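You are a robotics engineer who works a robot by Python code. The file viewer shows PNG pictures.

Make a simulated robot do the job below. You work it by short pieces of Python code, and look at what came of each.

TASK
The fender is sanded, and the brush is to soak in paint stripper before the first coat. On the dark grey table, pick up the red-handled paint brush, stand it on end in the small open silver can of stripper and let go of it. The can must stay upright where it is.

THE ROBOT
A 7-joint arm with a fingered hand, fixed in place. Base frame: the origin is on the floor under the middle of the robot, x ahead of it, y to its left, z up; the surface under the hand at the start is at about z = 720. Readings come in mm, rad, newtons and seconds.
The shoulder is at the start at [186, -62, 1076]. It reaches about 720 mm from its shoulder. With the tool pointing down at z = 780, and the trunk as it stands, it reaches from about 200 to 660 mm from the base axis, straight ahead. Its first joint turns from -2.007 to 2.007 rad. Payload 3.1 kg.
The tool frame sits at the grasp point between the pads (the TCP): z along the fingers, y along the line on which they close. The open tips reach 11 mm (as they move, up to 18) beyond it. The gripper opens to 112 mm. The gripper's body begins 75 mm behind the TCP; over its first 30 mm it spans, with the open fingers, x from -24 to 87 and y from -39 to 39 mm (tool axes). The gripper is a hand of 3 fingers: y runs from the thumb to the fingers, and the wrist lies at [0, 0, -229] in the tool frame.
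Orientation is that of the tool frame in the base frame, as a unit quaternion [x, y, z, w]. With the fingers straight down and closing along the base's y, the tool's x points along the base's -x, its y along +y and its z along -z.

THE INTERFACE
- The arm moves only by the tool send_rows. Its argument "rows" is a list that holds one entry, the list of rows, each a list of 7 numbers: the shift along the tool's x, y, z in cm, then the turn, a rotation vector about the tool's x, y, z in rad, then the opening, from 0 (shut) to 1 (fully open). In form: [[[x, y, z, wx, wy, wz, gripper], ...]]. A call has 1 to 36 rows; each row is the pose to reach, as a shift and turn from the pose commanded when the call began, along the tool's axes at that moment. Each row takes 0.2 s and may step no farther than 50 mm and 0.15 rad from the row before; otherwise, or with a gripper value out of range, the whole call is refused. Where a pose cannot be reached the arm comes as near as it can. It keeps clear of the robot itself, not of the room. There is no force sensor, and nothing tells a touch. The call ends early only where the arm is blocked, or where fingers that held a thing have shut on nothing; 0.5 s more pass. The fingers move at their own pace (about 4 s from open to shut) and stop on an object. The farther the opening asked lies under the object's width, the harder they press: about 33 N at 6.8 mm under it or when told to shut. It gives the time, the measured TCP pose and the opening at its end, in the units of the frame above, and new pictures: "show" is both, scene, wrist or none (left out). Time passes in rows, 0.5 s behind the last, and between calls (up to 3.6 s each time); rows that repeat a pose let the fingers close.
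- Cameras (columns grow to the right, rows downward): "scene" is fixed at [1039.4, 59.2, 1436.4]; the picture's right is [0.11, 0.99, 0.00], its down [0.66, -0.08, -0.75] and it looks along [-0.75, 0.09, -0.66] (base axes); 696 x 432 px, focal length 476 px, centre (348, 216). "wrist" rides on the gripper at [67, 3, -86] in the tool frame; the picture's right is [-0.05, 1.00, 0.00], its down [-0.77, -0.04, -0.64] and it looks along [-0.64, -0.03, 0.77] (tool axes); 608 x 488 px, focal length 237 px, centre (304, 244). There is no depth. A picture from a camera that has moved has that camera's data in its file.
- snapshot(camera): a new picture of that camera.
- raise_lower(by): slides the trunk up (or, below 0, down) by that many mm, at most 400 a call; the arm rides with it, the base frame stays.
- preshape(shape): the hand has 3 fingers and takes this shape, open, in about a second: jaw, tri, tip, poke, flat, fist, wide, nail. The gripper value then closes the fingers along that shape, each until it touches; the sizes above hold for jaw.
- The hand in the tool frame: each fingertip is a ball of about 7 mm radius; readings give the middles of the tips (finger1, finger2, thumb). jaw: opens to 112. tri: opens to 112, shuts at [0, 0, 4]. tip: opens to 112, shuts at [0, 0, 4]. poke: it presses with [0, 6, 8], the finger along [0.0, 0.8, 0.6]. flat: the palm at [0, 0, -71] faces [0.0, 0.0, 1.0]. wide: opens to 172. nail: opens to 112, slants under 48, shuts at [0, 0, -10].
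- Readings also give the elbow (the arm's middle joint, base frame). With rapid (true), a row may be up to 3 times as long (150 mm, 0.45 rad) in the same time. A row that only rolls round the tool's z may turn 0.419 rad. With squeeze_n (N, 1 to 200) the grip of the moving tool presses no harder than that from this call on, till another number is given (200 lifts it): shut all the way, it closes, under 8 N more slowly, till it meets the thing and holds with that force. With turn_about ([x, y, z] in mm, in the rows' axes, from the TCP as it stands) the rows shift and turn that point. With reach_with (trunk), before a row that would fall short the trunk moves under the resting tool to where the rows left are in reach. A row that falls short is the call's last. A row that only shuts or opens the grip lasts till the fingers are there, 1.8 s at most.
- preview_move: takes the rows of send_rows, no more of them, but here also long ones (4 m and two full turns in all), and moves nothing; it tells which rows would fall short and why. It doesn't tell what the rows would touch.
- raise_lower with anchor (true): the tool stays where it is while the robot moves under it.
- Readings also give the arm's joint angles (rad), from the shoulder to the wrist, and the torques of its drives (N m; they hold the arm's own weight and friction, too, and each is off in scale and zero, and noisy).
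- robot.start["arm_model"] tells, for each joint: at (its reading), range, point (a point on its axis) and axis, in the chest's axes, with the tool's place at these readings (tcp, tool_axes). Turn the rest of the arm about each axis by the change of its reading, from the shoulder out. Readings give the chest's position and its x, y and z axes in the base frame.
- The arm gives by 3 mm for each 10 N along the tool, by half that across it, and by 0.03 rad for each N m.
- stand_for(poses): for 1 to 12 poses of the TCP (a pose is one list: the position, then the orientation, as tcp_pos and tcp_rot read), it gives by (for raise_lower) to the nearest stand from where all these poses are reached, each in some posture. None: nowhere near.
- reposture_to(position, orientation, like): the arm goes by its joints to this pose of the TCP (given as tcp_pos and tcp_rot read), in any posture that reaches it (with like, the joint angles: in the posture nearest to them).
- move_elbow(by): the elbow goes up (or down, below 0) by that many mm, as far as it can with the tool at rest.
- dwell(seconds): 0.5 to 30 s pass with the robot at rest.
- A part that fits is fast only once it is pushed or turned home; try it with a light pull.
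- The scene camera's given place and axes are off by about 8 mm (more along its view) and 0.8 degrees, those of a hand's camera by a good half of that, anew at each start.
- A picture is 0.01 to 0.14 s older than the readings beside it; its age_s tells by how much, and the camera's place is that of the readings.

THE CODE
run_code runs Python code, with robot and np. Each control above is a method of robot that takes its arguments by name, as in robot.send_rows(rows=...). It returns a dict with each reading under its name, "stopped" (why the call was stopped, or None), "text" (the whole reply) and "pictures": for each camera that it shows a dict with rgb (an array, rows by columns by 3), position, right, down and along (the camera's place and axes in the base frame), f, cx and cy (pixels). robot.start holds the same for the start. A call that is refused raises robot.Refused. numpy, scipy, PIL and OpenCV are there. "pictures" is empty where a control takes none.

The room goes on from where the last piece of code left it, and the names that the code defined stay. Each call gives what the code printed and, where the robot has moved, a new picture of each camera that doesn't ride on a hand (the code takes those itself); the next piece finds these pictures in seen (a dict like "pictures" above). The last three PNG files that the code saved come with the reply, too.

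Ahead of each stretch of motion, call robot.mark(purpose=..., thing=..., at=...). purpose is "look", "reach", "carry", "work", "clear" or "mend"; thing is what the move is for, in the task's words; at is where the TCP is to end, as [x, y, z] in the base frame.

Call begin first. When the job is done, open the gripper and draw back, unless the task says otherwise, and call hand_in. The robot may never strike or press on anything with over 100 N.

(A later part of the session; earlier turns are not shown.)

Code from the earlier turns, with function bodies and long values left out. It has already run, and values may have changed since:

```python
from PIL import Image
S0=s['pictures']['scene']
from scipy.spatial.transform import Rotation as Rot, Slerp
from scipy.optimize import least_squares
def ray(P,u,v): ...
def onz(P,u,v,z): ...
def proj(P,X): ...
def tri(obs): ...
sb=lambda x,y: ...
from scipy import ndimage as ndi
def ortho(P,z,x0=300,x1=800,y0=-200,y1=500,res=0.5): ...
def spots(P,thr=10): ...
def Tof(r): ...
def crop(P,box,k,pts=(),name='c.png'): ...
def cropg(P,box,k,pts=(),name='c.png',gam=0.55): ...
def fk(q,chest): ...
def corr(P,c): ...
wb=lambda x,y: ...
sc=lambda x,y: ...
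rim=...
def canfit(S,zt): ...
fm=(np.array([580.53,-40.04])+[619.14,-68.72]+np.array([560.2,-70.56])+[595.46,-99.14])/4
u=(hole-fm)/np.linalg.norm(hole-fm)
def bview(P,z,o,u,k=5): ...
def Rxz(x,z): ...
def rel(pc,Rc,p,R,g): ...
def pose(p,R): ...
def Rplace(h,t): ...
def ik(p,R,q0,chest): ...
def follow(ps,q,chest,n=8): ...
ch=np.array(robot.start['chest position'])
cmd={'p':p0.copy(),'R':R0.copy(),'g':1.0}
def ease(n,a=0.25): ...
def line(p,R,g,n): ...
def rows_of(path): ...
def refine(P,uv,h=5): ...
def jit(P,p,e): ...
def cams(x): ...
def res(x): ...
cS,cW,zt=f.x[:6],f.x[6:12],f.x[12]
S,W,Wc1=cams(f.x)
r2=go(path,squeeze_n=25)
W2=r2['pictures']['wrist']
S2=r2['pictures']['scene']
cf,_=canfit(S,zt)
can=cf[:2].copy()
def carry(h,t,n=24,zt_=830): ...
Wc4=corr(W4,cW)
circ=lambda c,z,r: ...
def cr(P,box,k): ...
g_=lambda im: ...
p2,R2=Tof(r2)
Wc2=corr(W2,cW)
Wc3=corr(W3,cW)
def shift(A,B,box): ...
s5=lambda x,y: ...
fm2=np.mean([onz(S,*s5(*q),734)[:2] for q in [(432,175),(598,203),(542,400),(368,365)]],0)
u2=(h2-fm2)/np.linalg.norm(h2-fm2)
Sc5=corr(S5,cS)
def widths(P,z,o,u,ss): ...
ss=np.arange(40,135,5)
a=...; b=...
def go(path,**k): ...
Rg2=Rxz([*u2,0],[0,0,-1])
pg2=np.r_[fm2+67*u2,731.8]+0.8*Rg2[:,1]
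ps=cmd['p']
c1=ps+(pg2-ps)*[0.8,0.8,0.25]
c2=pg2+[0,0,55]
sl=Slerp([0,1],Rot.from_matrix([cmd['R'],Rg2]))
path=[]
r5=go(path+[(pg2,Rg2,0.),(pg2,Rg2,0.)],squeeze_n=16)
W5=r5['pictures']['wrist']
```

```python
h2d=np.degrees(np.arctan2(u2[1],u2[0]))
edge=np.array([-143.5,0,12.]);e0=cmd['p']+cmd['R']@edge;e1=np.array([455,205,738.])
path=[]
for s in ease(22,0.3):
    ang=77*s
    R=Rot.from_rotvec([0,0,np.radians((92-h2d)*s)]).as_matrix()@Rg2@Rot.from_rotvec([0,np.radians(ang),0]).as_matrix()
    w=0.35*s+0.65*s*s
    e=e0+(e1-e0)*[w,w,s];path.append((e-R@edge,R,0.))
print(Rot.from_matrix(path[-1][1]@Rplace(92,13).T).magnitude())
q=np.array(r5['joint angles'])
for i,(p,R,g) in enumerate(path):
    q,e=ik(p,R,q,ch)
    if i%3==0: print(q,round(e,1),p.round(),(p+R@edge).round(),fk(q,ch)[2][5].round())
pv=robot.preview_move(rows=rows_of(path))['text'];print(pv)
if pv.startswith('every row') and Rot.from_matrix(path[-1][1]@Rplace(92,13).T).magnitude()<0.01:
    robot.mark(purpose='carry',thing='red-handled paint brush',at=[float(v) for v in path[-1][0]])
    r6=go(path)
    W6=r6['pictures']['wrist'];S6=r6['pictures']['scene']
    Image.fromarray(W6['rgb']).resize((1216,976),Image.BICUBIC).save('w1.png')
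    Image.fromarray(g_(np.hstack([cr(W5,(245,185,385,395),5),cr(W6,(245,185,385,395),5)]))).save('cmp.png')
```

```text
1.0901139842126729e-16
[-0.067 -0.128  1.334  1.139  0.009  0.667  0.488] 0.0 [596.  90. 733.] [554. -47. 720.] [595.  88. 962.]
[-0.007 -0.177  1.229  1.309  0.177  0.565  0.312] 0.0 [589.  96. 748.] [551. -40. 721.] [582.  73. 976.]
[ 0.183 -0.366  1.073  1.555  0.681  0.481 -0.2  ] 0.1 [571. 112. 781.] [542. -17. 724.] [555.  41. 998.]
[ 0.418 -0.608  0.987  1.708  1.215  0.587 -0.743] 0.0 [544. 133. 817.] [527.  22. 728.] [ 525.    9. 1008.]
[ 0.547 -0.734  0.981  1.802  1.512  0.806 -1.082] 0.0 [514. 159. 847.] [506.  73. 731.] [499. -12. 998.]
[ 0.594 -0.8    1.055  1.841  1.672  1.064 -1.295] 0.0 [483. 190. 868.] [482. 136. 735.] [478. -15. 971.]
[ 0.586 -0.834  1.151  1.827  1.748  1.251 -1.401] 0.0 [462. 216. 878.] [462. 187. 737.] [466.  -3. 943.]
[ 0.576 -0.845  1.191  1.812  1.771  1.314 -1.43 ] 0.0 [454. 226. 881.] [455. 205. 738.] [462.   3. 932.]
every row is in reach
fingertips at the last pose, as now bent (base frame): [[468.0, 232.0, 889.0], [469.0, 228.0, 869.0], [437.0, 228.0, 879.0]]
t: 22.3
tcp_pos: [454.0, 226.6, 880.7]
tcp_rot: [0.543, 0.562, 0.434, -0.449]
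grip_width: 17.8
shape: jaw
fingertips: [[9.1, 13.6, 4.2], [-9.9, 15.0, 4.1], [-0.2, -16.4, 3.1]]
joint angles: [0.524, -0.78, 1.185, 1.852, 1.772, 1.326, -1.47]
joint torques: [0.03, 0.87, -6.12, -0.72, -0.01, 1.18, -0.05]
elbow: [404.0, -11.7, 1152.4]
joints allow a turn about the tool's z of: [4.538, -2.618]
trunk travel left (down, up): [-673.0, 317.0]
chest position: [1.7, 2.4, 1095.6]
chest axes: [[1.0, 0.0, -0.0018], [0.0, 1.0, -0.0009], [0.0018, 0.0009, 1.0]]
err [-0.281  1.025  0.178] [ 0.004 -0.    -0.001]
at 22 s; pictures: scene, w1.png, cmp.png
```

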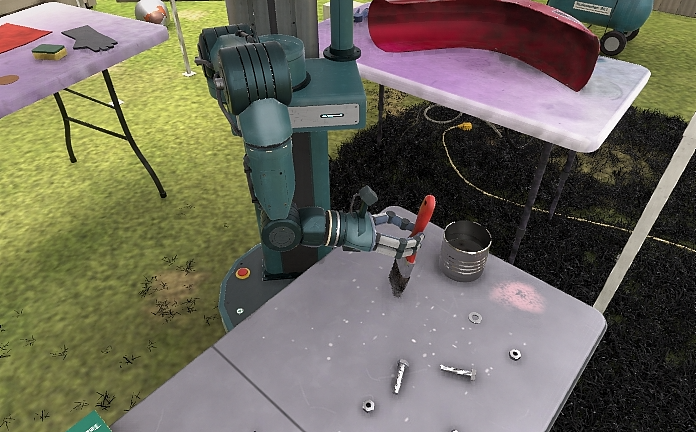

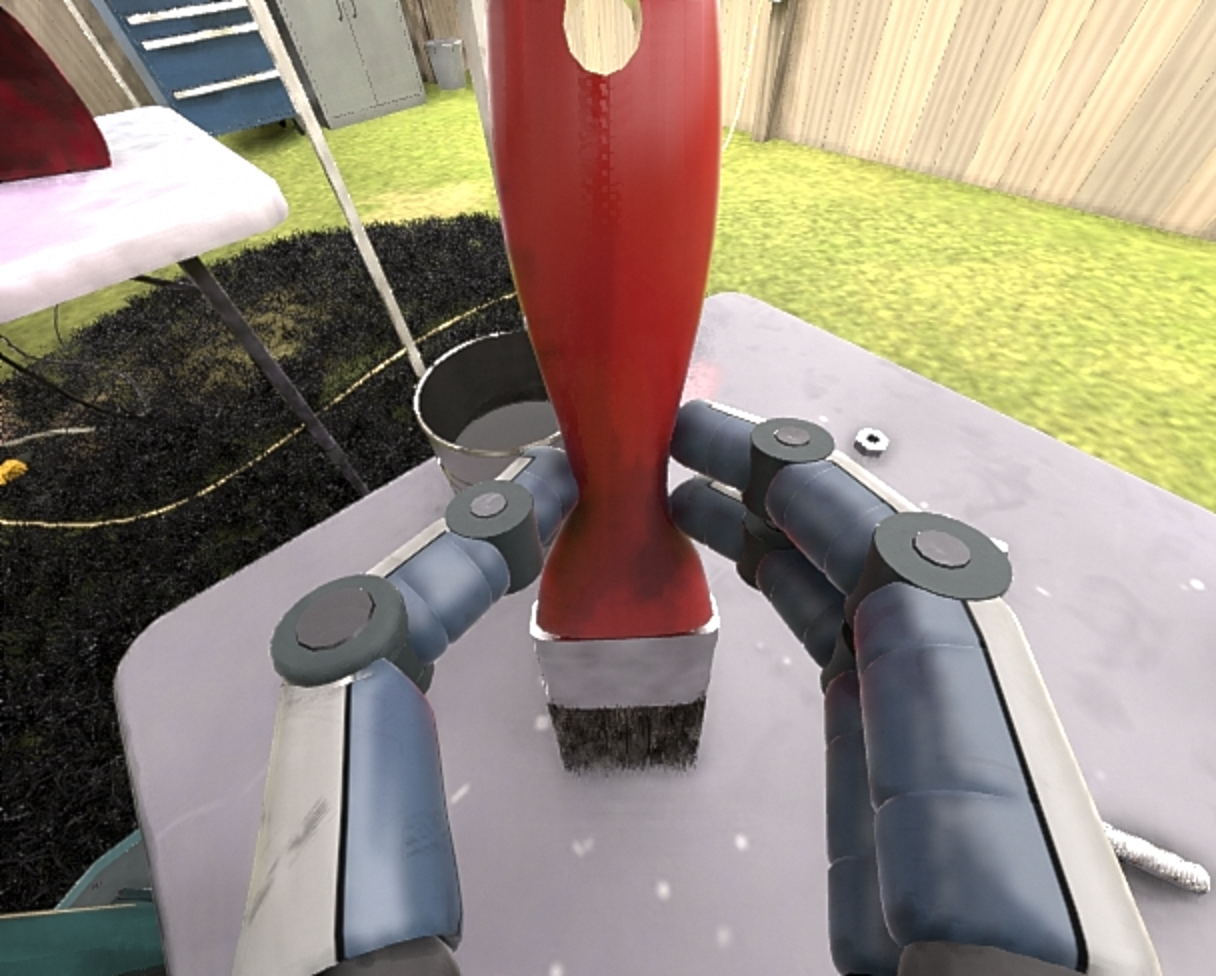

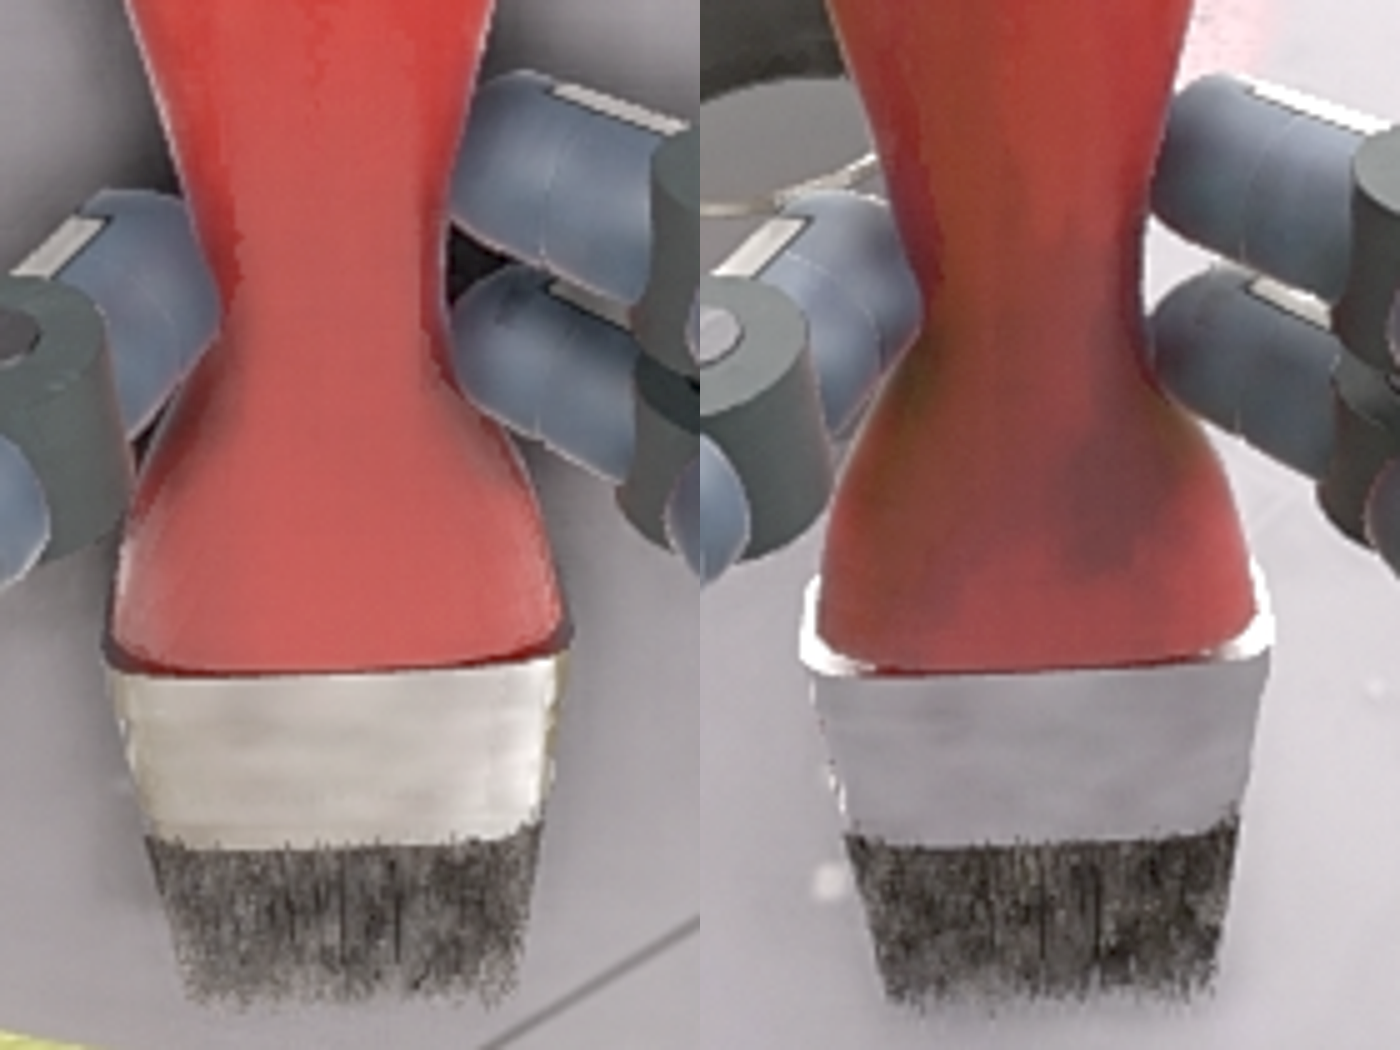

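```python
p6,R6=Tof(r6);Wc6=corr(W6,cW)
def intool(P,p,R):
    Q=dict(P);Q['position']=R.T@(P['position']-p)
    for k in('right','down','along'):Q[k]=R.T@P[k]
    return Q
T6=intool(Wc6,p6,R6)
for n,(a,b),z in [('tipL',(563,768),-1),('tipR',(697,764),-1),('ferL',(548,703),-1),('ferR',(707,695),-1),('fer2L',(532,630),0),('fer2R',(719,622),0),('hole',(603,25),-2)]: print(n,onz(T6,a/2,b/2,z))
crop(W6,(195,155,295,250),10,[proj(Wc6,X) for X in circ(can,cf[2],cf[3])],'wc.png')
bp2=np.array([[-143,-21,4],[-143,31,4],[67,-2.5,-2],[82,-3,4]])
crop(S6,(350,180,500,305),8,[proj(S,p6+R6@b) for b in bp2]+[proj(S,p6+R6@np.array(t)) for t in r6['fingertips']],'sc.png')
```

```text
tipL [-144.211  -29.162   -1.   ]
tipR [-143.187   23.793   -1.   ]
ferL [-91.572 -28.562  -1.   ]
ferR [-89.004  23.043  -1.   ]
fer2L [-52.355 -28.203   0.   ]
fer2R [-51.209  23.212   0.   ]
hole [66.862 -2.35  -2.   ]
at 22 s; pictures: wc.png, sc.png
```

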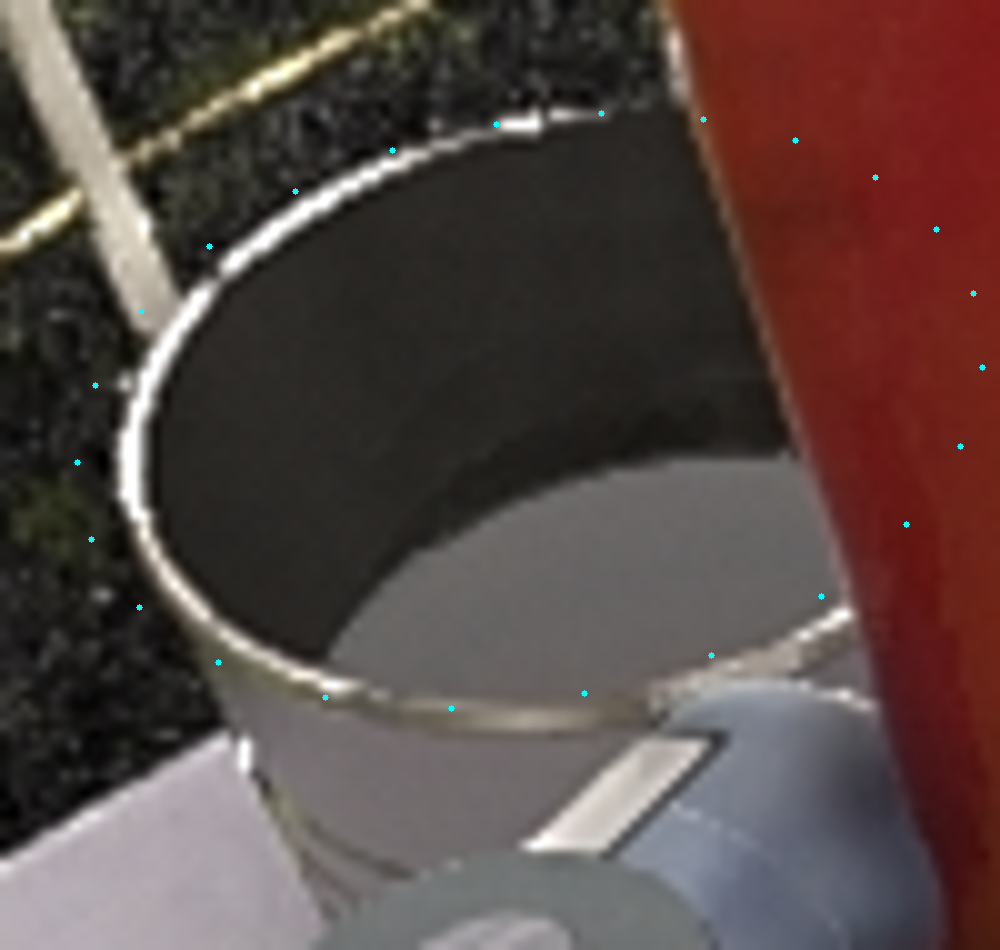

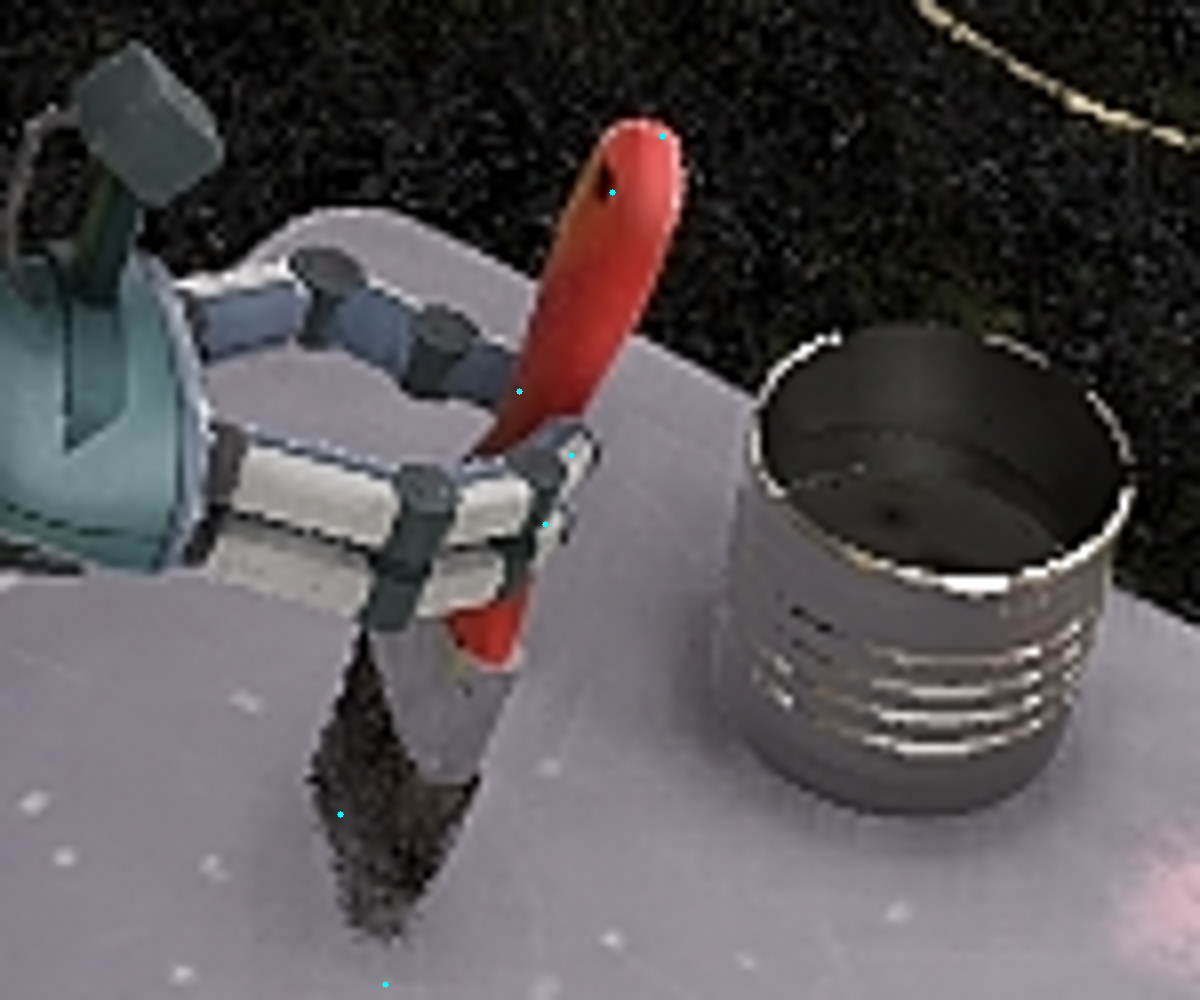

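```python
rim6=[(195+x/10,155+y/10) for x,y in [(600,113),(515,123),(400,160),(300,213),(205,292),(150,380),(130,465),(150,550),(215,630),(320,683),(450,712),(560,712),(690,685),(780,648),(845,615)]]
def rr(x): return [np.linalg.norm(onz(Wc6,*q,x[2])[:2]-x[:2])-x[3] for q in rim6]+[0.4*(np.linalg.norm(onz(S,*q,x[2])[:2]-x[:2])-x[3]) for q in rim]
g=least_squares(rr,cf);print(g.x,g.fun);cf2=g.x;can=cf2[:2].copy()
tipT=np.array([-143.5,-2.3,4.5])
H=97;Rp=Rplace(H,13);dH=np.array([np.cos(np.radians(H)),np.sin(np.radians(H)),0])
t0=cmd['p']+cmd['R']@tipT;t3=np.r_[can,cf2[2]+14]-2*dH
c1=t0+[0,0,115];c2=t3+(t0-t3)*[0.4,0.4,0]+[0,0,30]
sl=Slerp([0,1],Rot.from_matrix([cmd['R'],Rp]));path=[]
for s in ease(16,0.3):
    t=(1-s)**3*t0+3*(1-s)**2*s*c1+3*(1-s)*s*s*c2+s**3*t3;R=sl(min(s,1)).as_matrix();path.append((t-R@tipT,R,0.))
cl=[(round(np.linalg.norm((p+R@tipT)[:2]-can)),round((p+R@tipT)[2])) for p,R,_ in path];print(cl)
pv=robot.preview_move(rows=rows_of(path))['text'];print(pv)
assert pv.startswith('every row') and np.linalg.norm(cf2-cf)<9 and all(z>cf2[2]+12 for d,z in cl if d<95)
robot.mark(purpose='carry',thing='red-handled paint brush',at=[float(v) for v in path[-1][0]])
r7=go(path)
W7=r7['pictures']['wrist'];S7=r7['pictures']['scene'];p7,R7=Tof(r7);Wc7=corr(W7,cW)
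Image.fromarray(W7['rgb']).resize((1216,976),Image.BICUBIC).save('w1.png')
crop(W7,(235,295,395,450),7,[proj(Wc7,X) for X in circ(can,cf2[2],cf2[3])],'wc.png')
crop(S7,(400,110,560,300),5,[],'sc.png')
```

```text
[393.78  346.377 807.213  44.235] [-0.205  0.299 -0.184 -0.617 -0.753 -1.043 -0.738 -0.493  0.008  0.12   0.692  0.914  0.607  0.062  0.075  0.819  0.378  0.021 -0.435 -0.907 -1.089
 -1.221 -0.759 -0.735 -0.41   0.347  0.905  1.409  1.521  1.646  1.649]
[(160, 743), (160, 752), (158, 766), (154, 783), (146, 802), (135, 817), (121, 828), (105, 835), (87, 838), (69, 839), (50, 837), (32, 833), (18, 828), (9, 824), (4, 822), (2, 821)]
every row is in reach
fingertips at the last pose, as now bent (base frame): [[406.0, 380.0, 970.0], [408.0, 376.0, 951.0], [376.0, 373.0, 961.0]]
t: 25.7
tcp_pos: [392.7, 372.0, 962.0]
tcp_rot: [0.52, 0.585, 0.413, -0.465]
grip_width: 17.8
shape: jaw
fingertips: [[9.1, 13.6, 4.2], [-9.9, 15.0, 4.1], [-0.2, -16.4, 3.1]]
joint angles: [0.298, -1.004, 0.855, 2.014, 2.087, 1.201, -1.332]
joint torques: [-0.17, 0.62, -6.11, -1.12, 0.27, 1.05, -0.08]
elbow: [347.9, 90.2, 1224.5]
joints allow a turn about the tool's z of: [4.363, -2.793]
trunk travel left (down, up): [-673.0, 317.0]
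chest position: [2.0, 2.2, 1095.6]
chest axes: [[1.0, 0.0, -0.0016], [0.0, 1.0, -0.0018], [0.0016, 0.0018, 1.0]]
err [-0.207 -0.36  -0.048] [-0.001  0.    -0.004]
at 26 s; pictures: scene, w1.png, wc.png, sc.png
```

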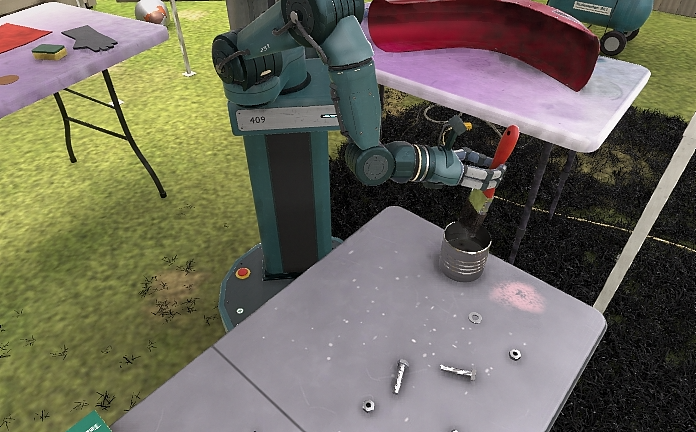

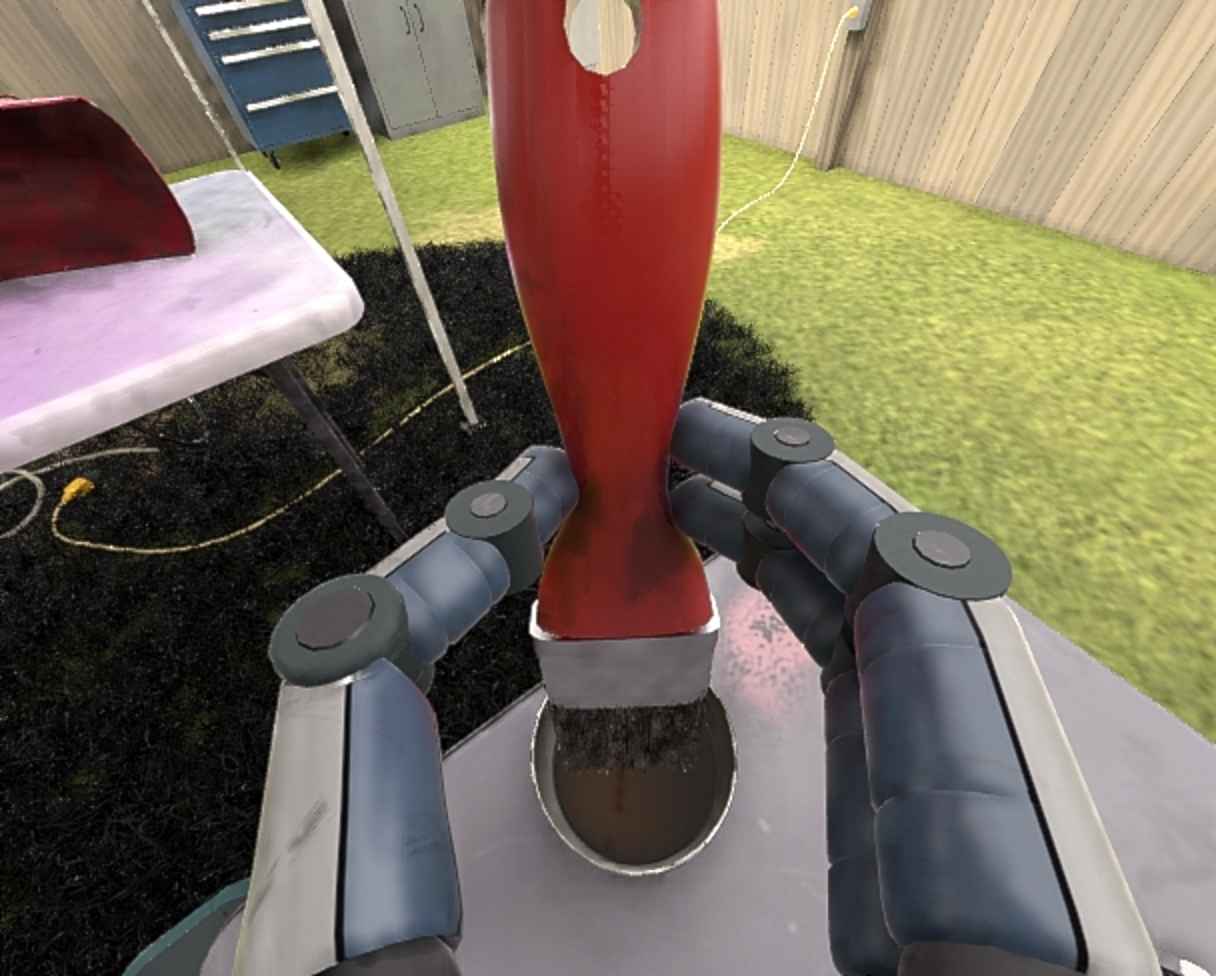

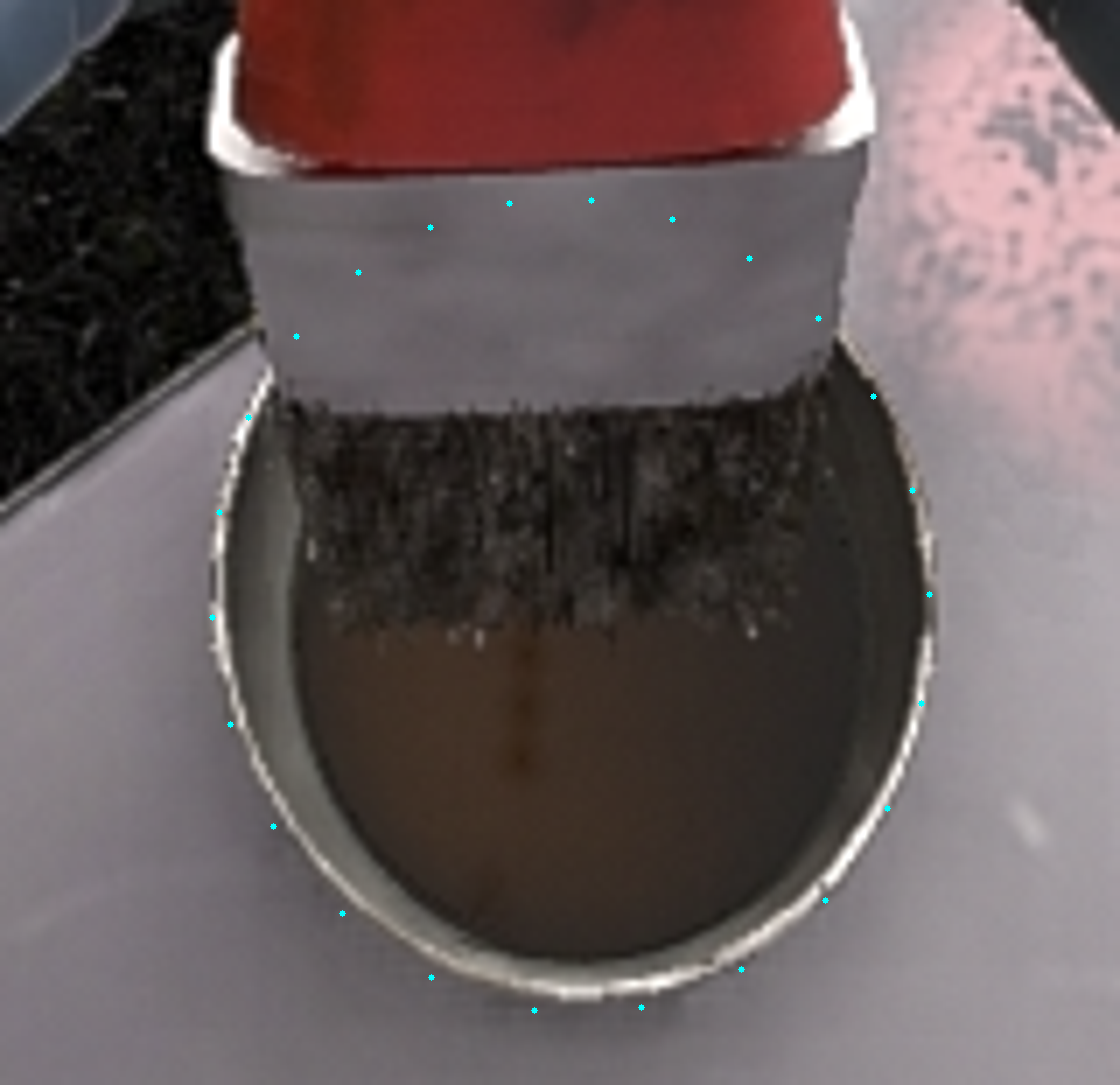

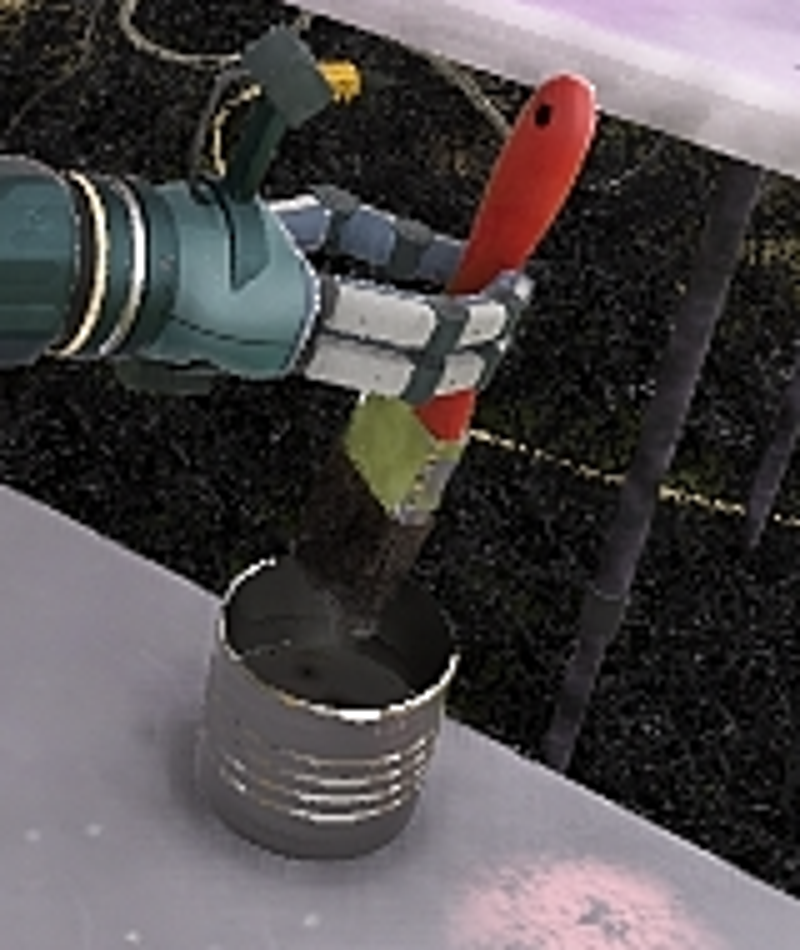

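```python
rim7=[(235+x/7,295+y/7) for x,y in [(268,380),(235,465),(217,560),(222,660),(250,755),(300,840),(370,915),(470,972),(580,994),(690,976),(780,925),(850,855),(900,765),(929,650),(927,540),(897,440),(845,340)]]
def rr(x): return [np.linalg.norm(onz(Wc7,*q,x[2])[:2]-x[:2])-x[3] for q in rim7]+[0.5*(np.linalg.norm(onz(Wc6,*q,x[2])[:2]-x[:2])-x[3]) for q in rim6]
g=least_squares(rr,cf2);print(g.x,g.fun);cf3=g.x;assert np.linalg.norm(cf3-cf2)<6
can=cf3[:2].copy()
tE=np.r_[can,724.5]+2.5*dH;pE=tE-Rp@tipT
t0=cmd['p']+Rp@tipT
ss=[0.02,0.08,0.17,0.29,0.42,0.55,0.67,0.78,0.865,0.925,0.965,0.988,1]
path=[(t0+(tE-t0)*s-Rp@tipT,Rp,0.) for s in ss]
assert robot.preview_move(rows=rows_of(path))['text'].startswith('every row')
robot.mark(purpose='carry',thing='red-handled paint brush',at=[float(v) for v in pE])
r8=go(path)
W8=r8['pictures']['wrist'];S8=r8['pictures']['scene'];p8,R8=Tof(r8);Wc8=corr(W8,cW)
crop(W8,(215,240,415,450),5,[proj(Wc8,X) for X in circ(can,cf3[2],cf3[3])],'wc.png')
Image.fromarray(g_(np.hstack([cr(W7,(225,0,405,395),3),cr(W8,(225,0,405,395),3)]))).save('cmp.png')
crop(S8,(400,160,540,300),7,[],'sc.png')
```

```text
[393.931 348.098 805.714  44.434] [-0.314 -0.38   0.005  0.143  0.068 -0.202 -0.18  -0.239 -0.11  -0.036 -0.128  0.006  0.035  0.147  0.146 -0.373 -0.057  0.117  0.446  0.294  0.142
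  0.118 -0.026  0.098  0.162  0.324  0.279  0.46   0.491  0.246 -0.09  -0.124]
t: 28.6
tcp_pos: [393.7, 378.4, 865.1]
tcp_rot: [0.52, 0.585, 0.414, -0.465]
grip_width: 17.8
shape: jaw
fingertips: [[9.1, 13.6, 4.2], [-9.9, 15.0, 4.1], [-0.2, -16.4, 3.1]]
joint angles: [0.239, -0.942, 1.244, 1.794, 2.136, 1.288, -1.482]
joint torques: [-0.34, 0.93, -5.75, -0.5, 0.1, 0.41, -0.06]
elbow: [375.8, 118.6, 1139.4]
joints allow a turn about the tool's z of: [4.538, -2.618]
trunk travel left (down, up): [-673.0, 317.0]
chest position: [2.0, 2.1, 1095.7]
chest axes: [[1.0, 0.0, -0.0016], [0.0, 1.0, -0.0018], [0.0016, 0.0018, 1.0]]
err [ 1.19  -0.148 -0.234] [ 0.    -0.001 -0.005]
at 29 s; pictures: scene, wc.png, cmp.png, sc.png
```

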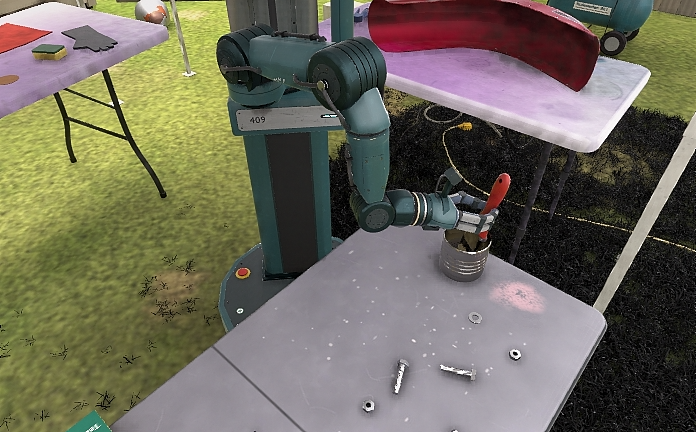

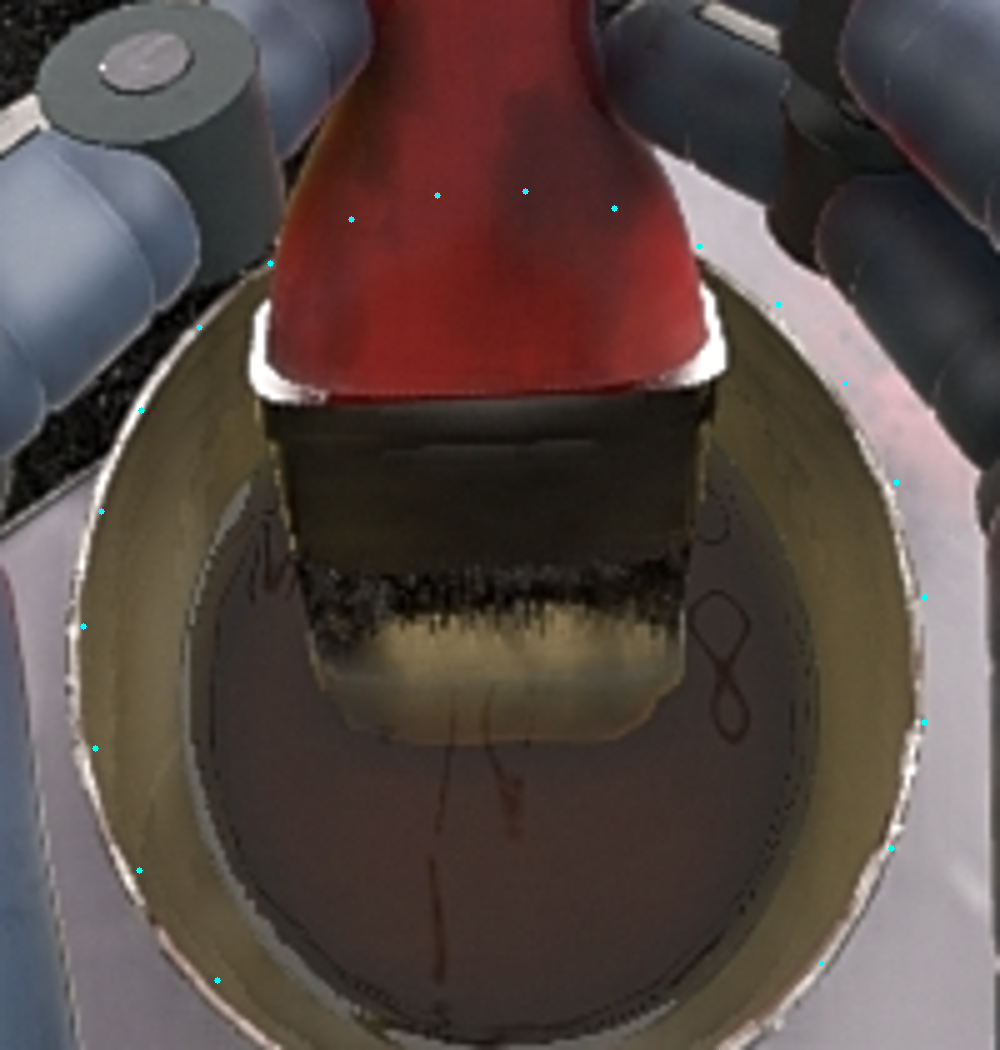

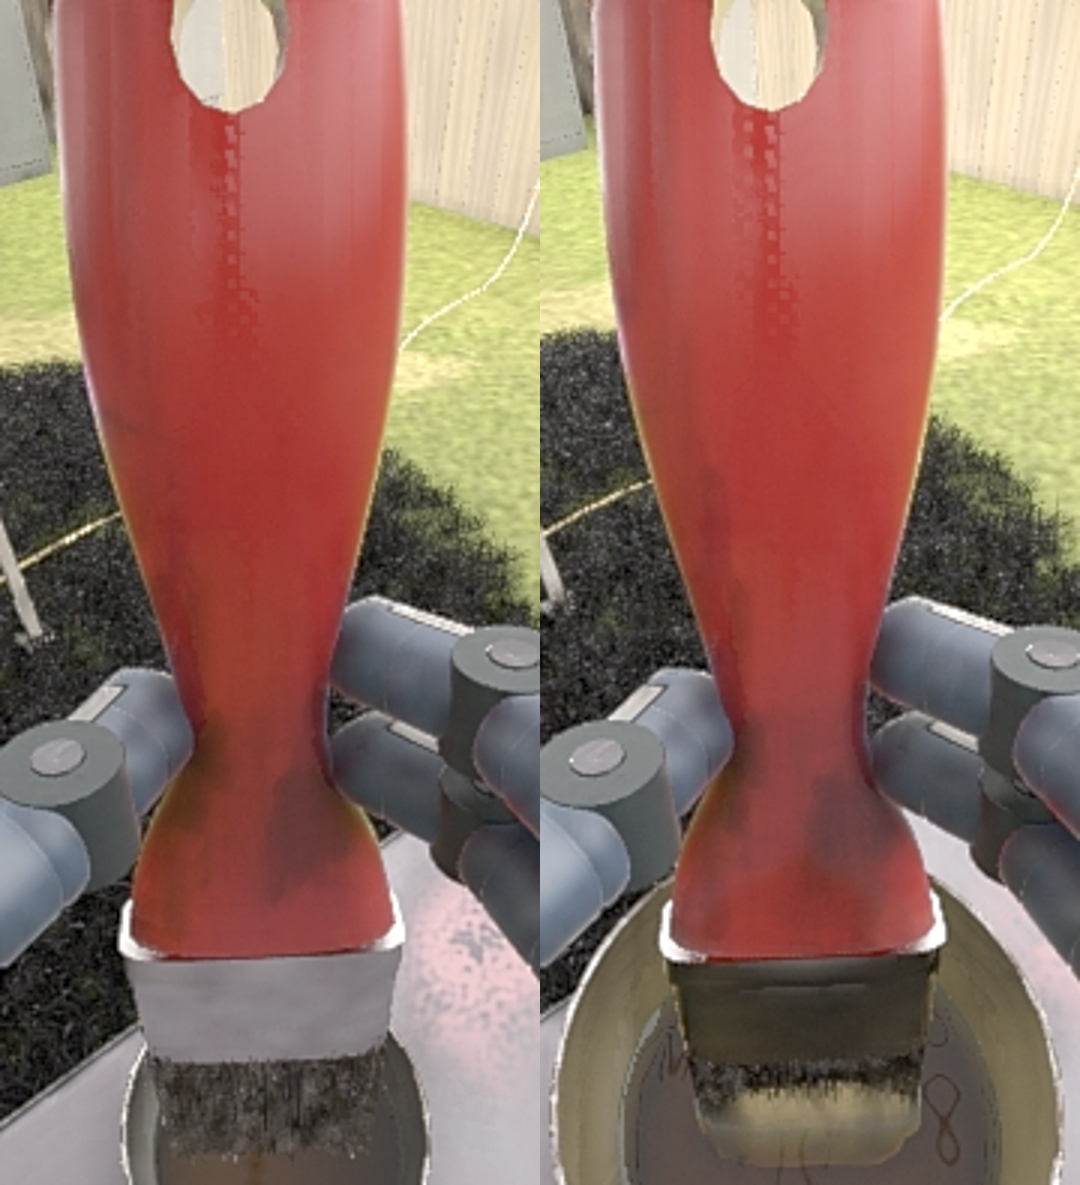

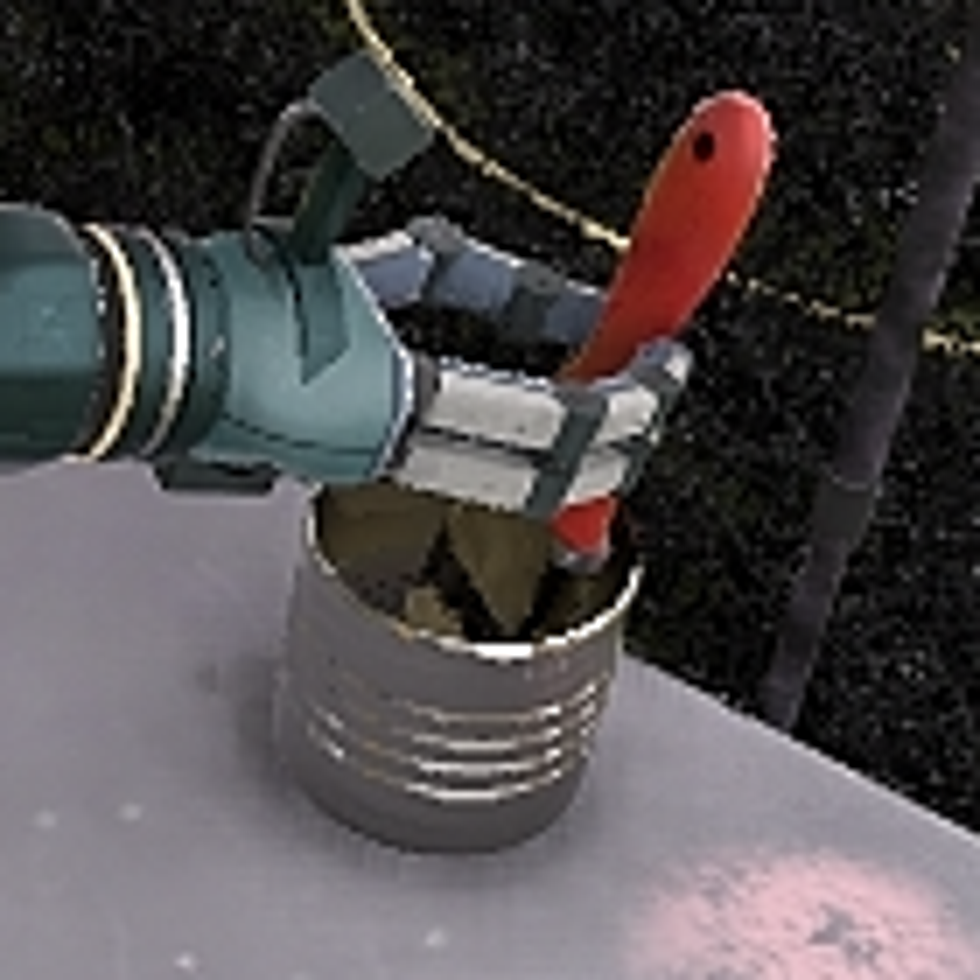

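```python
pB=pE-105*Rp[:,2]+[0,0,15]
path=[(pE,Rp,g) for g in (0.19,0.23,0.28,0.33,0.38,0.43)]
ss=ease(11,0.35)
path+=[(pE-105*Rp[:,2]*s+np.array([0,0,15*s*s]),Rp,min(1.0,0.43+0.57*(i+1)/10)) for i,s in enumerate(ss)]
pv=robot.preview_move(rows=rows_of(path))['text'];print(pv);assert pv.startswith('every row')
robot.mark(purpose='clear',thing='red-handled paint brush',at=[float(v) for v in pB])
r9=go(path)
W9=r9['pictures']['wrist'];S9=r9['pictures']['scene'];p9,R9=Tof(r9);Wc9=corr(W9,cW)
Image.fromarray(W9['rgb']).resize((1216,976),Image.BICUBIC).save('w1.png')
crop(S9,(400,160,540,300),7,[],'sc.png')
```

```text
every row is in reach
fingertips at the last pose, as now bent (base frame): [[418.0, 285.0, 912.0], [420.0, 280.0, 893.0], [388.0, 278.0, 902.0]]
t: 33.8
tcp_pos: [404.3, 277.2, 902.5]
tcp_rot: [0.521, 0.585, 0.414, -0.465]
grip_width: 112.0
shape: jaw
fingertips: [[10.3, 62.7, 3.6], [-9.9, 63.1, 3.7], [0.4, -64.1, 3.4]]
joint angles: [0.466, -0.916, 1.065, 2.014, 1.89, 1.323, -1.511]
joint torques: [-0.2, 0.8, -5.88, -0.61, -0.05, 0.83, 0.0]
elbow: [385.6, 33.5, 1178.4]
joints allow a turn about the tool's z of: [4.538, -2.618]
trunk travel left (down, up): [-673.0, 317.0]
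chest position: [2.2, 1.4, 1095.7]
chest axes: [[1.0, 0.0, -0.0017], [0.0, 1.0, -0.0011], [0.0017, 0.0011, 1.0]]
err [-0.678  0.198 -1.454] [-0.001  0.    -0.006]
at 34 s; pictures: scene, w1.png, sc.png
```

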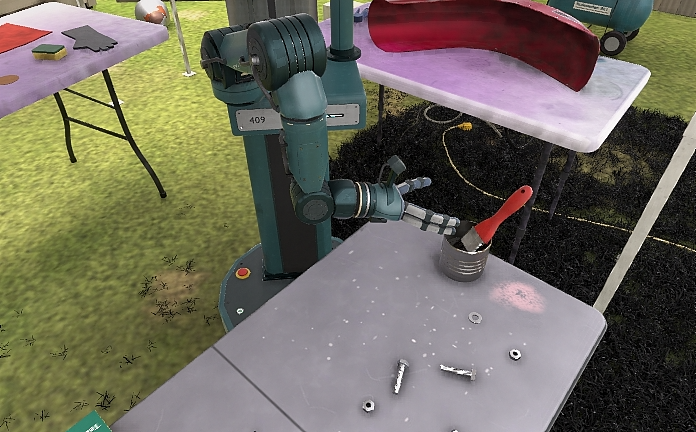

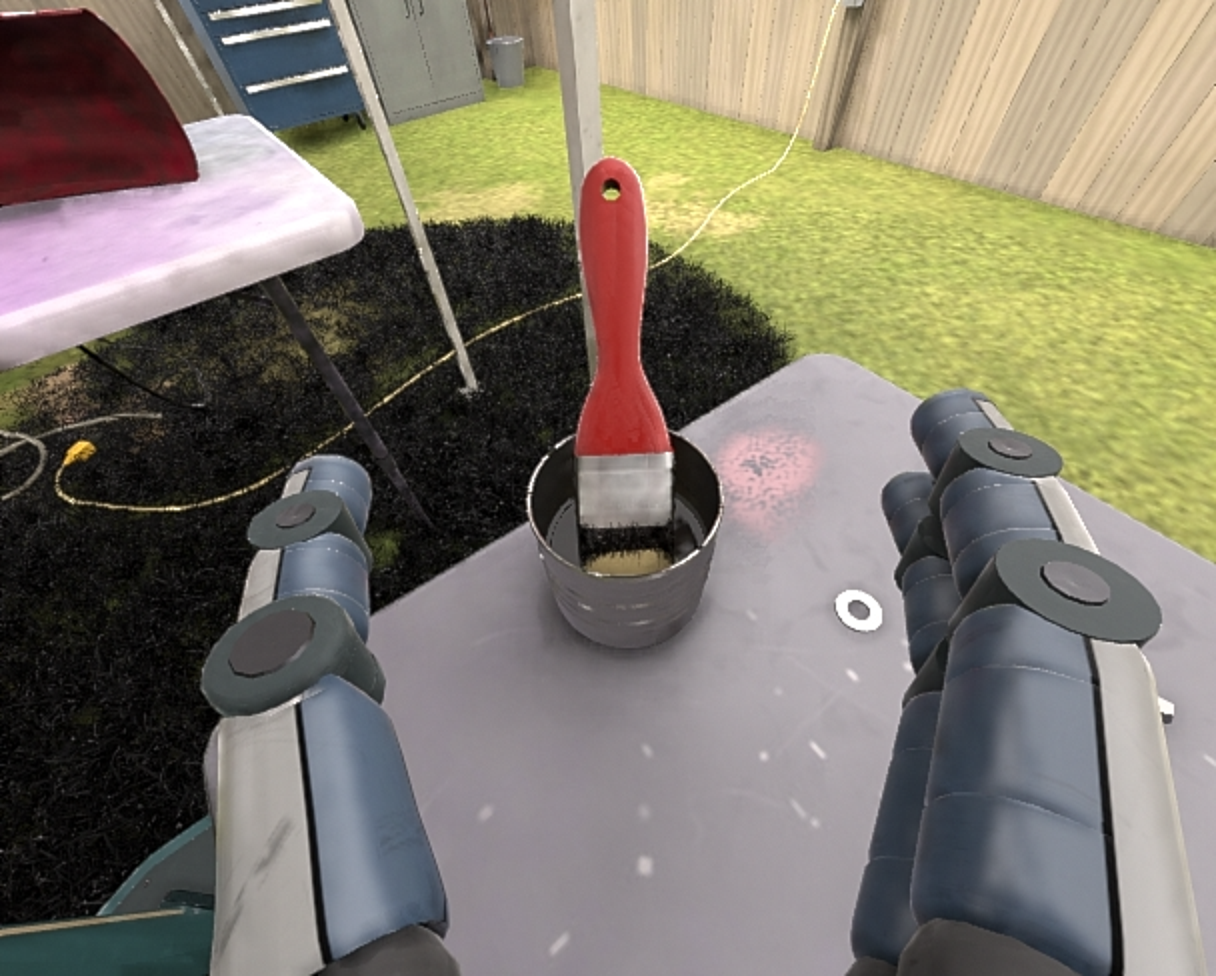

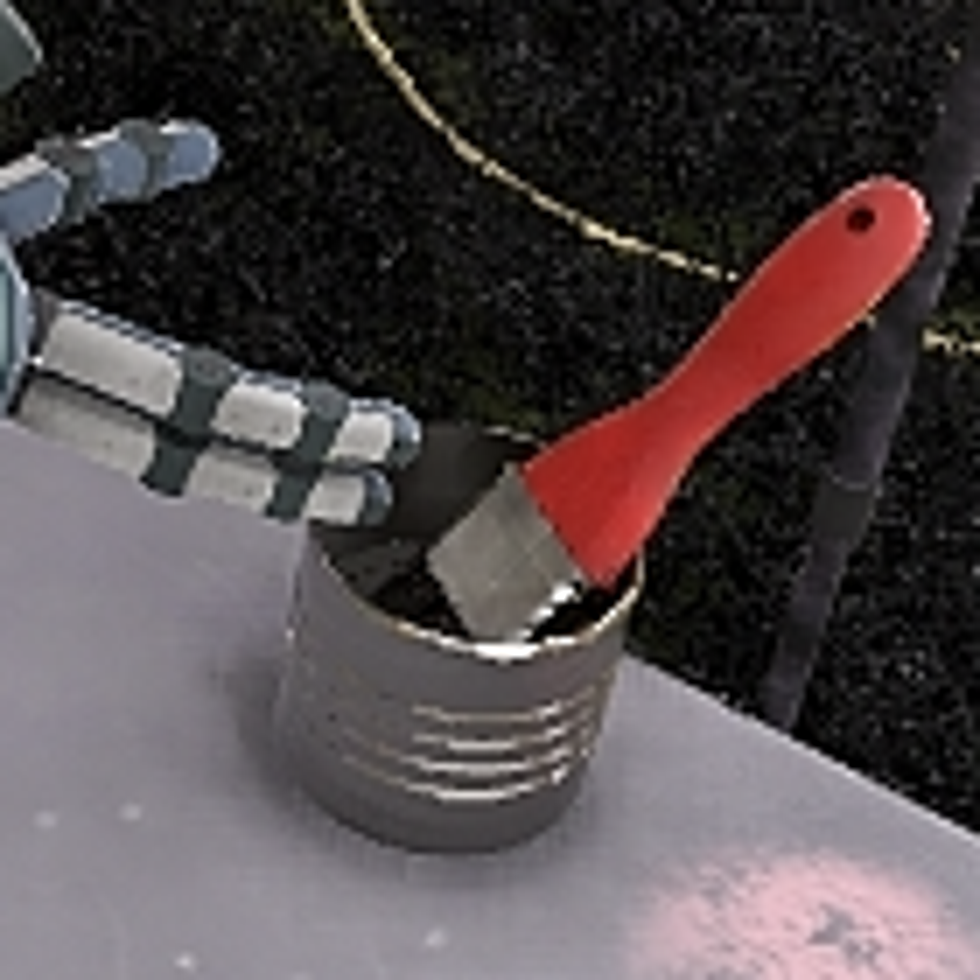

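```python
robot.dwell(seconds=2)
S10=robot.snapshot(camera='scene')['pictures']['scene'];W10=robot.snapshot(camera='wrist')['pictures']['wrist']
s9=lambda x,y:(400+x/7,160+y/7)
Xh,e1_=tri([(S,*s9(861,220)),(Wc9,612/2,188/2)])
Xa,e2_=tri([(S,*s9(522,466)),(Wc9,579/2,456/2)]);Xb,e3_=tri([(S,*s9(592,580)),(Wc9,670/2,452/2)]);Xc,e4_=tri([(S,*s9(428,550)),(Wc9,582/2,527/2)])
ax=Xh-(Xa+Xb)/2;L=np.linalg.norm(ax);ax/=L
n=np.cross(ax,(Xb-Xa)/np.linalg.norm(Xb-Xa));n*=-np.sign(n[2])
print(Xh,Xa,Xb,Xc,e1_,e2_,e3_,L,'tilt',np.degrees(np.arccos(ax[2])))
tipc=(Xa+Xb)/2-93*ax+7.5*n;print('tip',tipc,(tipc[:2]-can)@dH[:2])
Image.fromarray(np.hstack([cr(W9,(250,70,375,335),4),cr(W10,(250,70,375,335),4)])).save('cmp.png')
d=np.abs(ndi.gaussian_filter(S10['rgb'].astype(float)-S0['rgb'],(0.7,0.7,0))).max(2)
d2=np.abs(ndi.gaussian_filter(S10['rgb'].astype(float)-S9['rgb'],(0.7,0.7,0))).max(2)
Image.fromarray(np.clip(np.vstack([d,d2])*4,0,255).astype(np.uint8)).save('diff.png')
Image.fromarray(np.hstack([cr(S0,(425,175,545,295),5),cr(S10,(425,175,545,295),5)])).save('sc.png')
```

```text
[381.362 439.634 900.235] [369.537 367.189 809.115] [413.837 373.78  807.372] [372.318 343.538 781.983] [1.6, 1.6] [1.9, 1.9] [1.4, 1.4] 115.54535669028739 tilt 37.23594780640104
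tip [398.944 320.703 729.666] -27.802198253681897
at 36 s; pictures: scene, cmp.png, diff.png, sc.png
```

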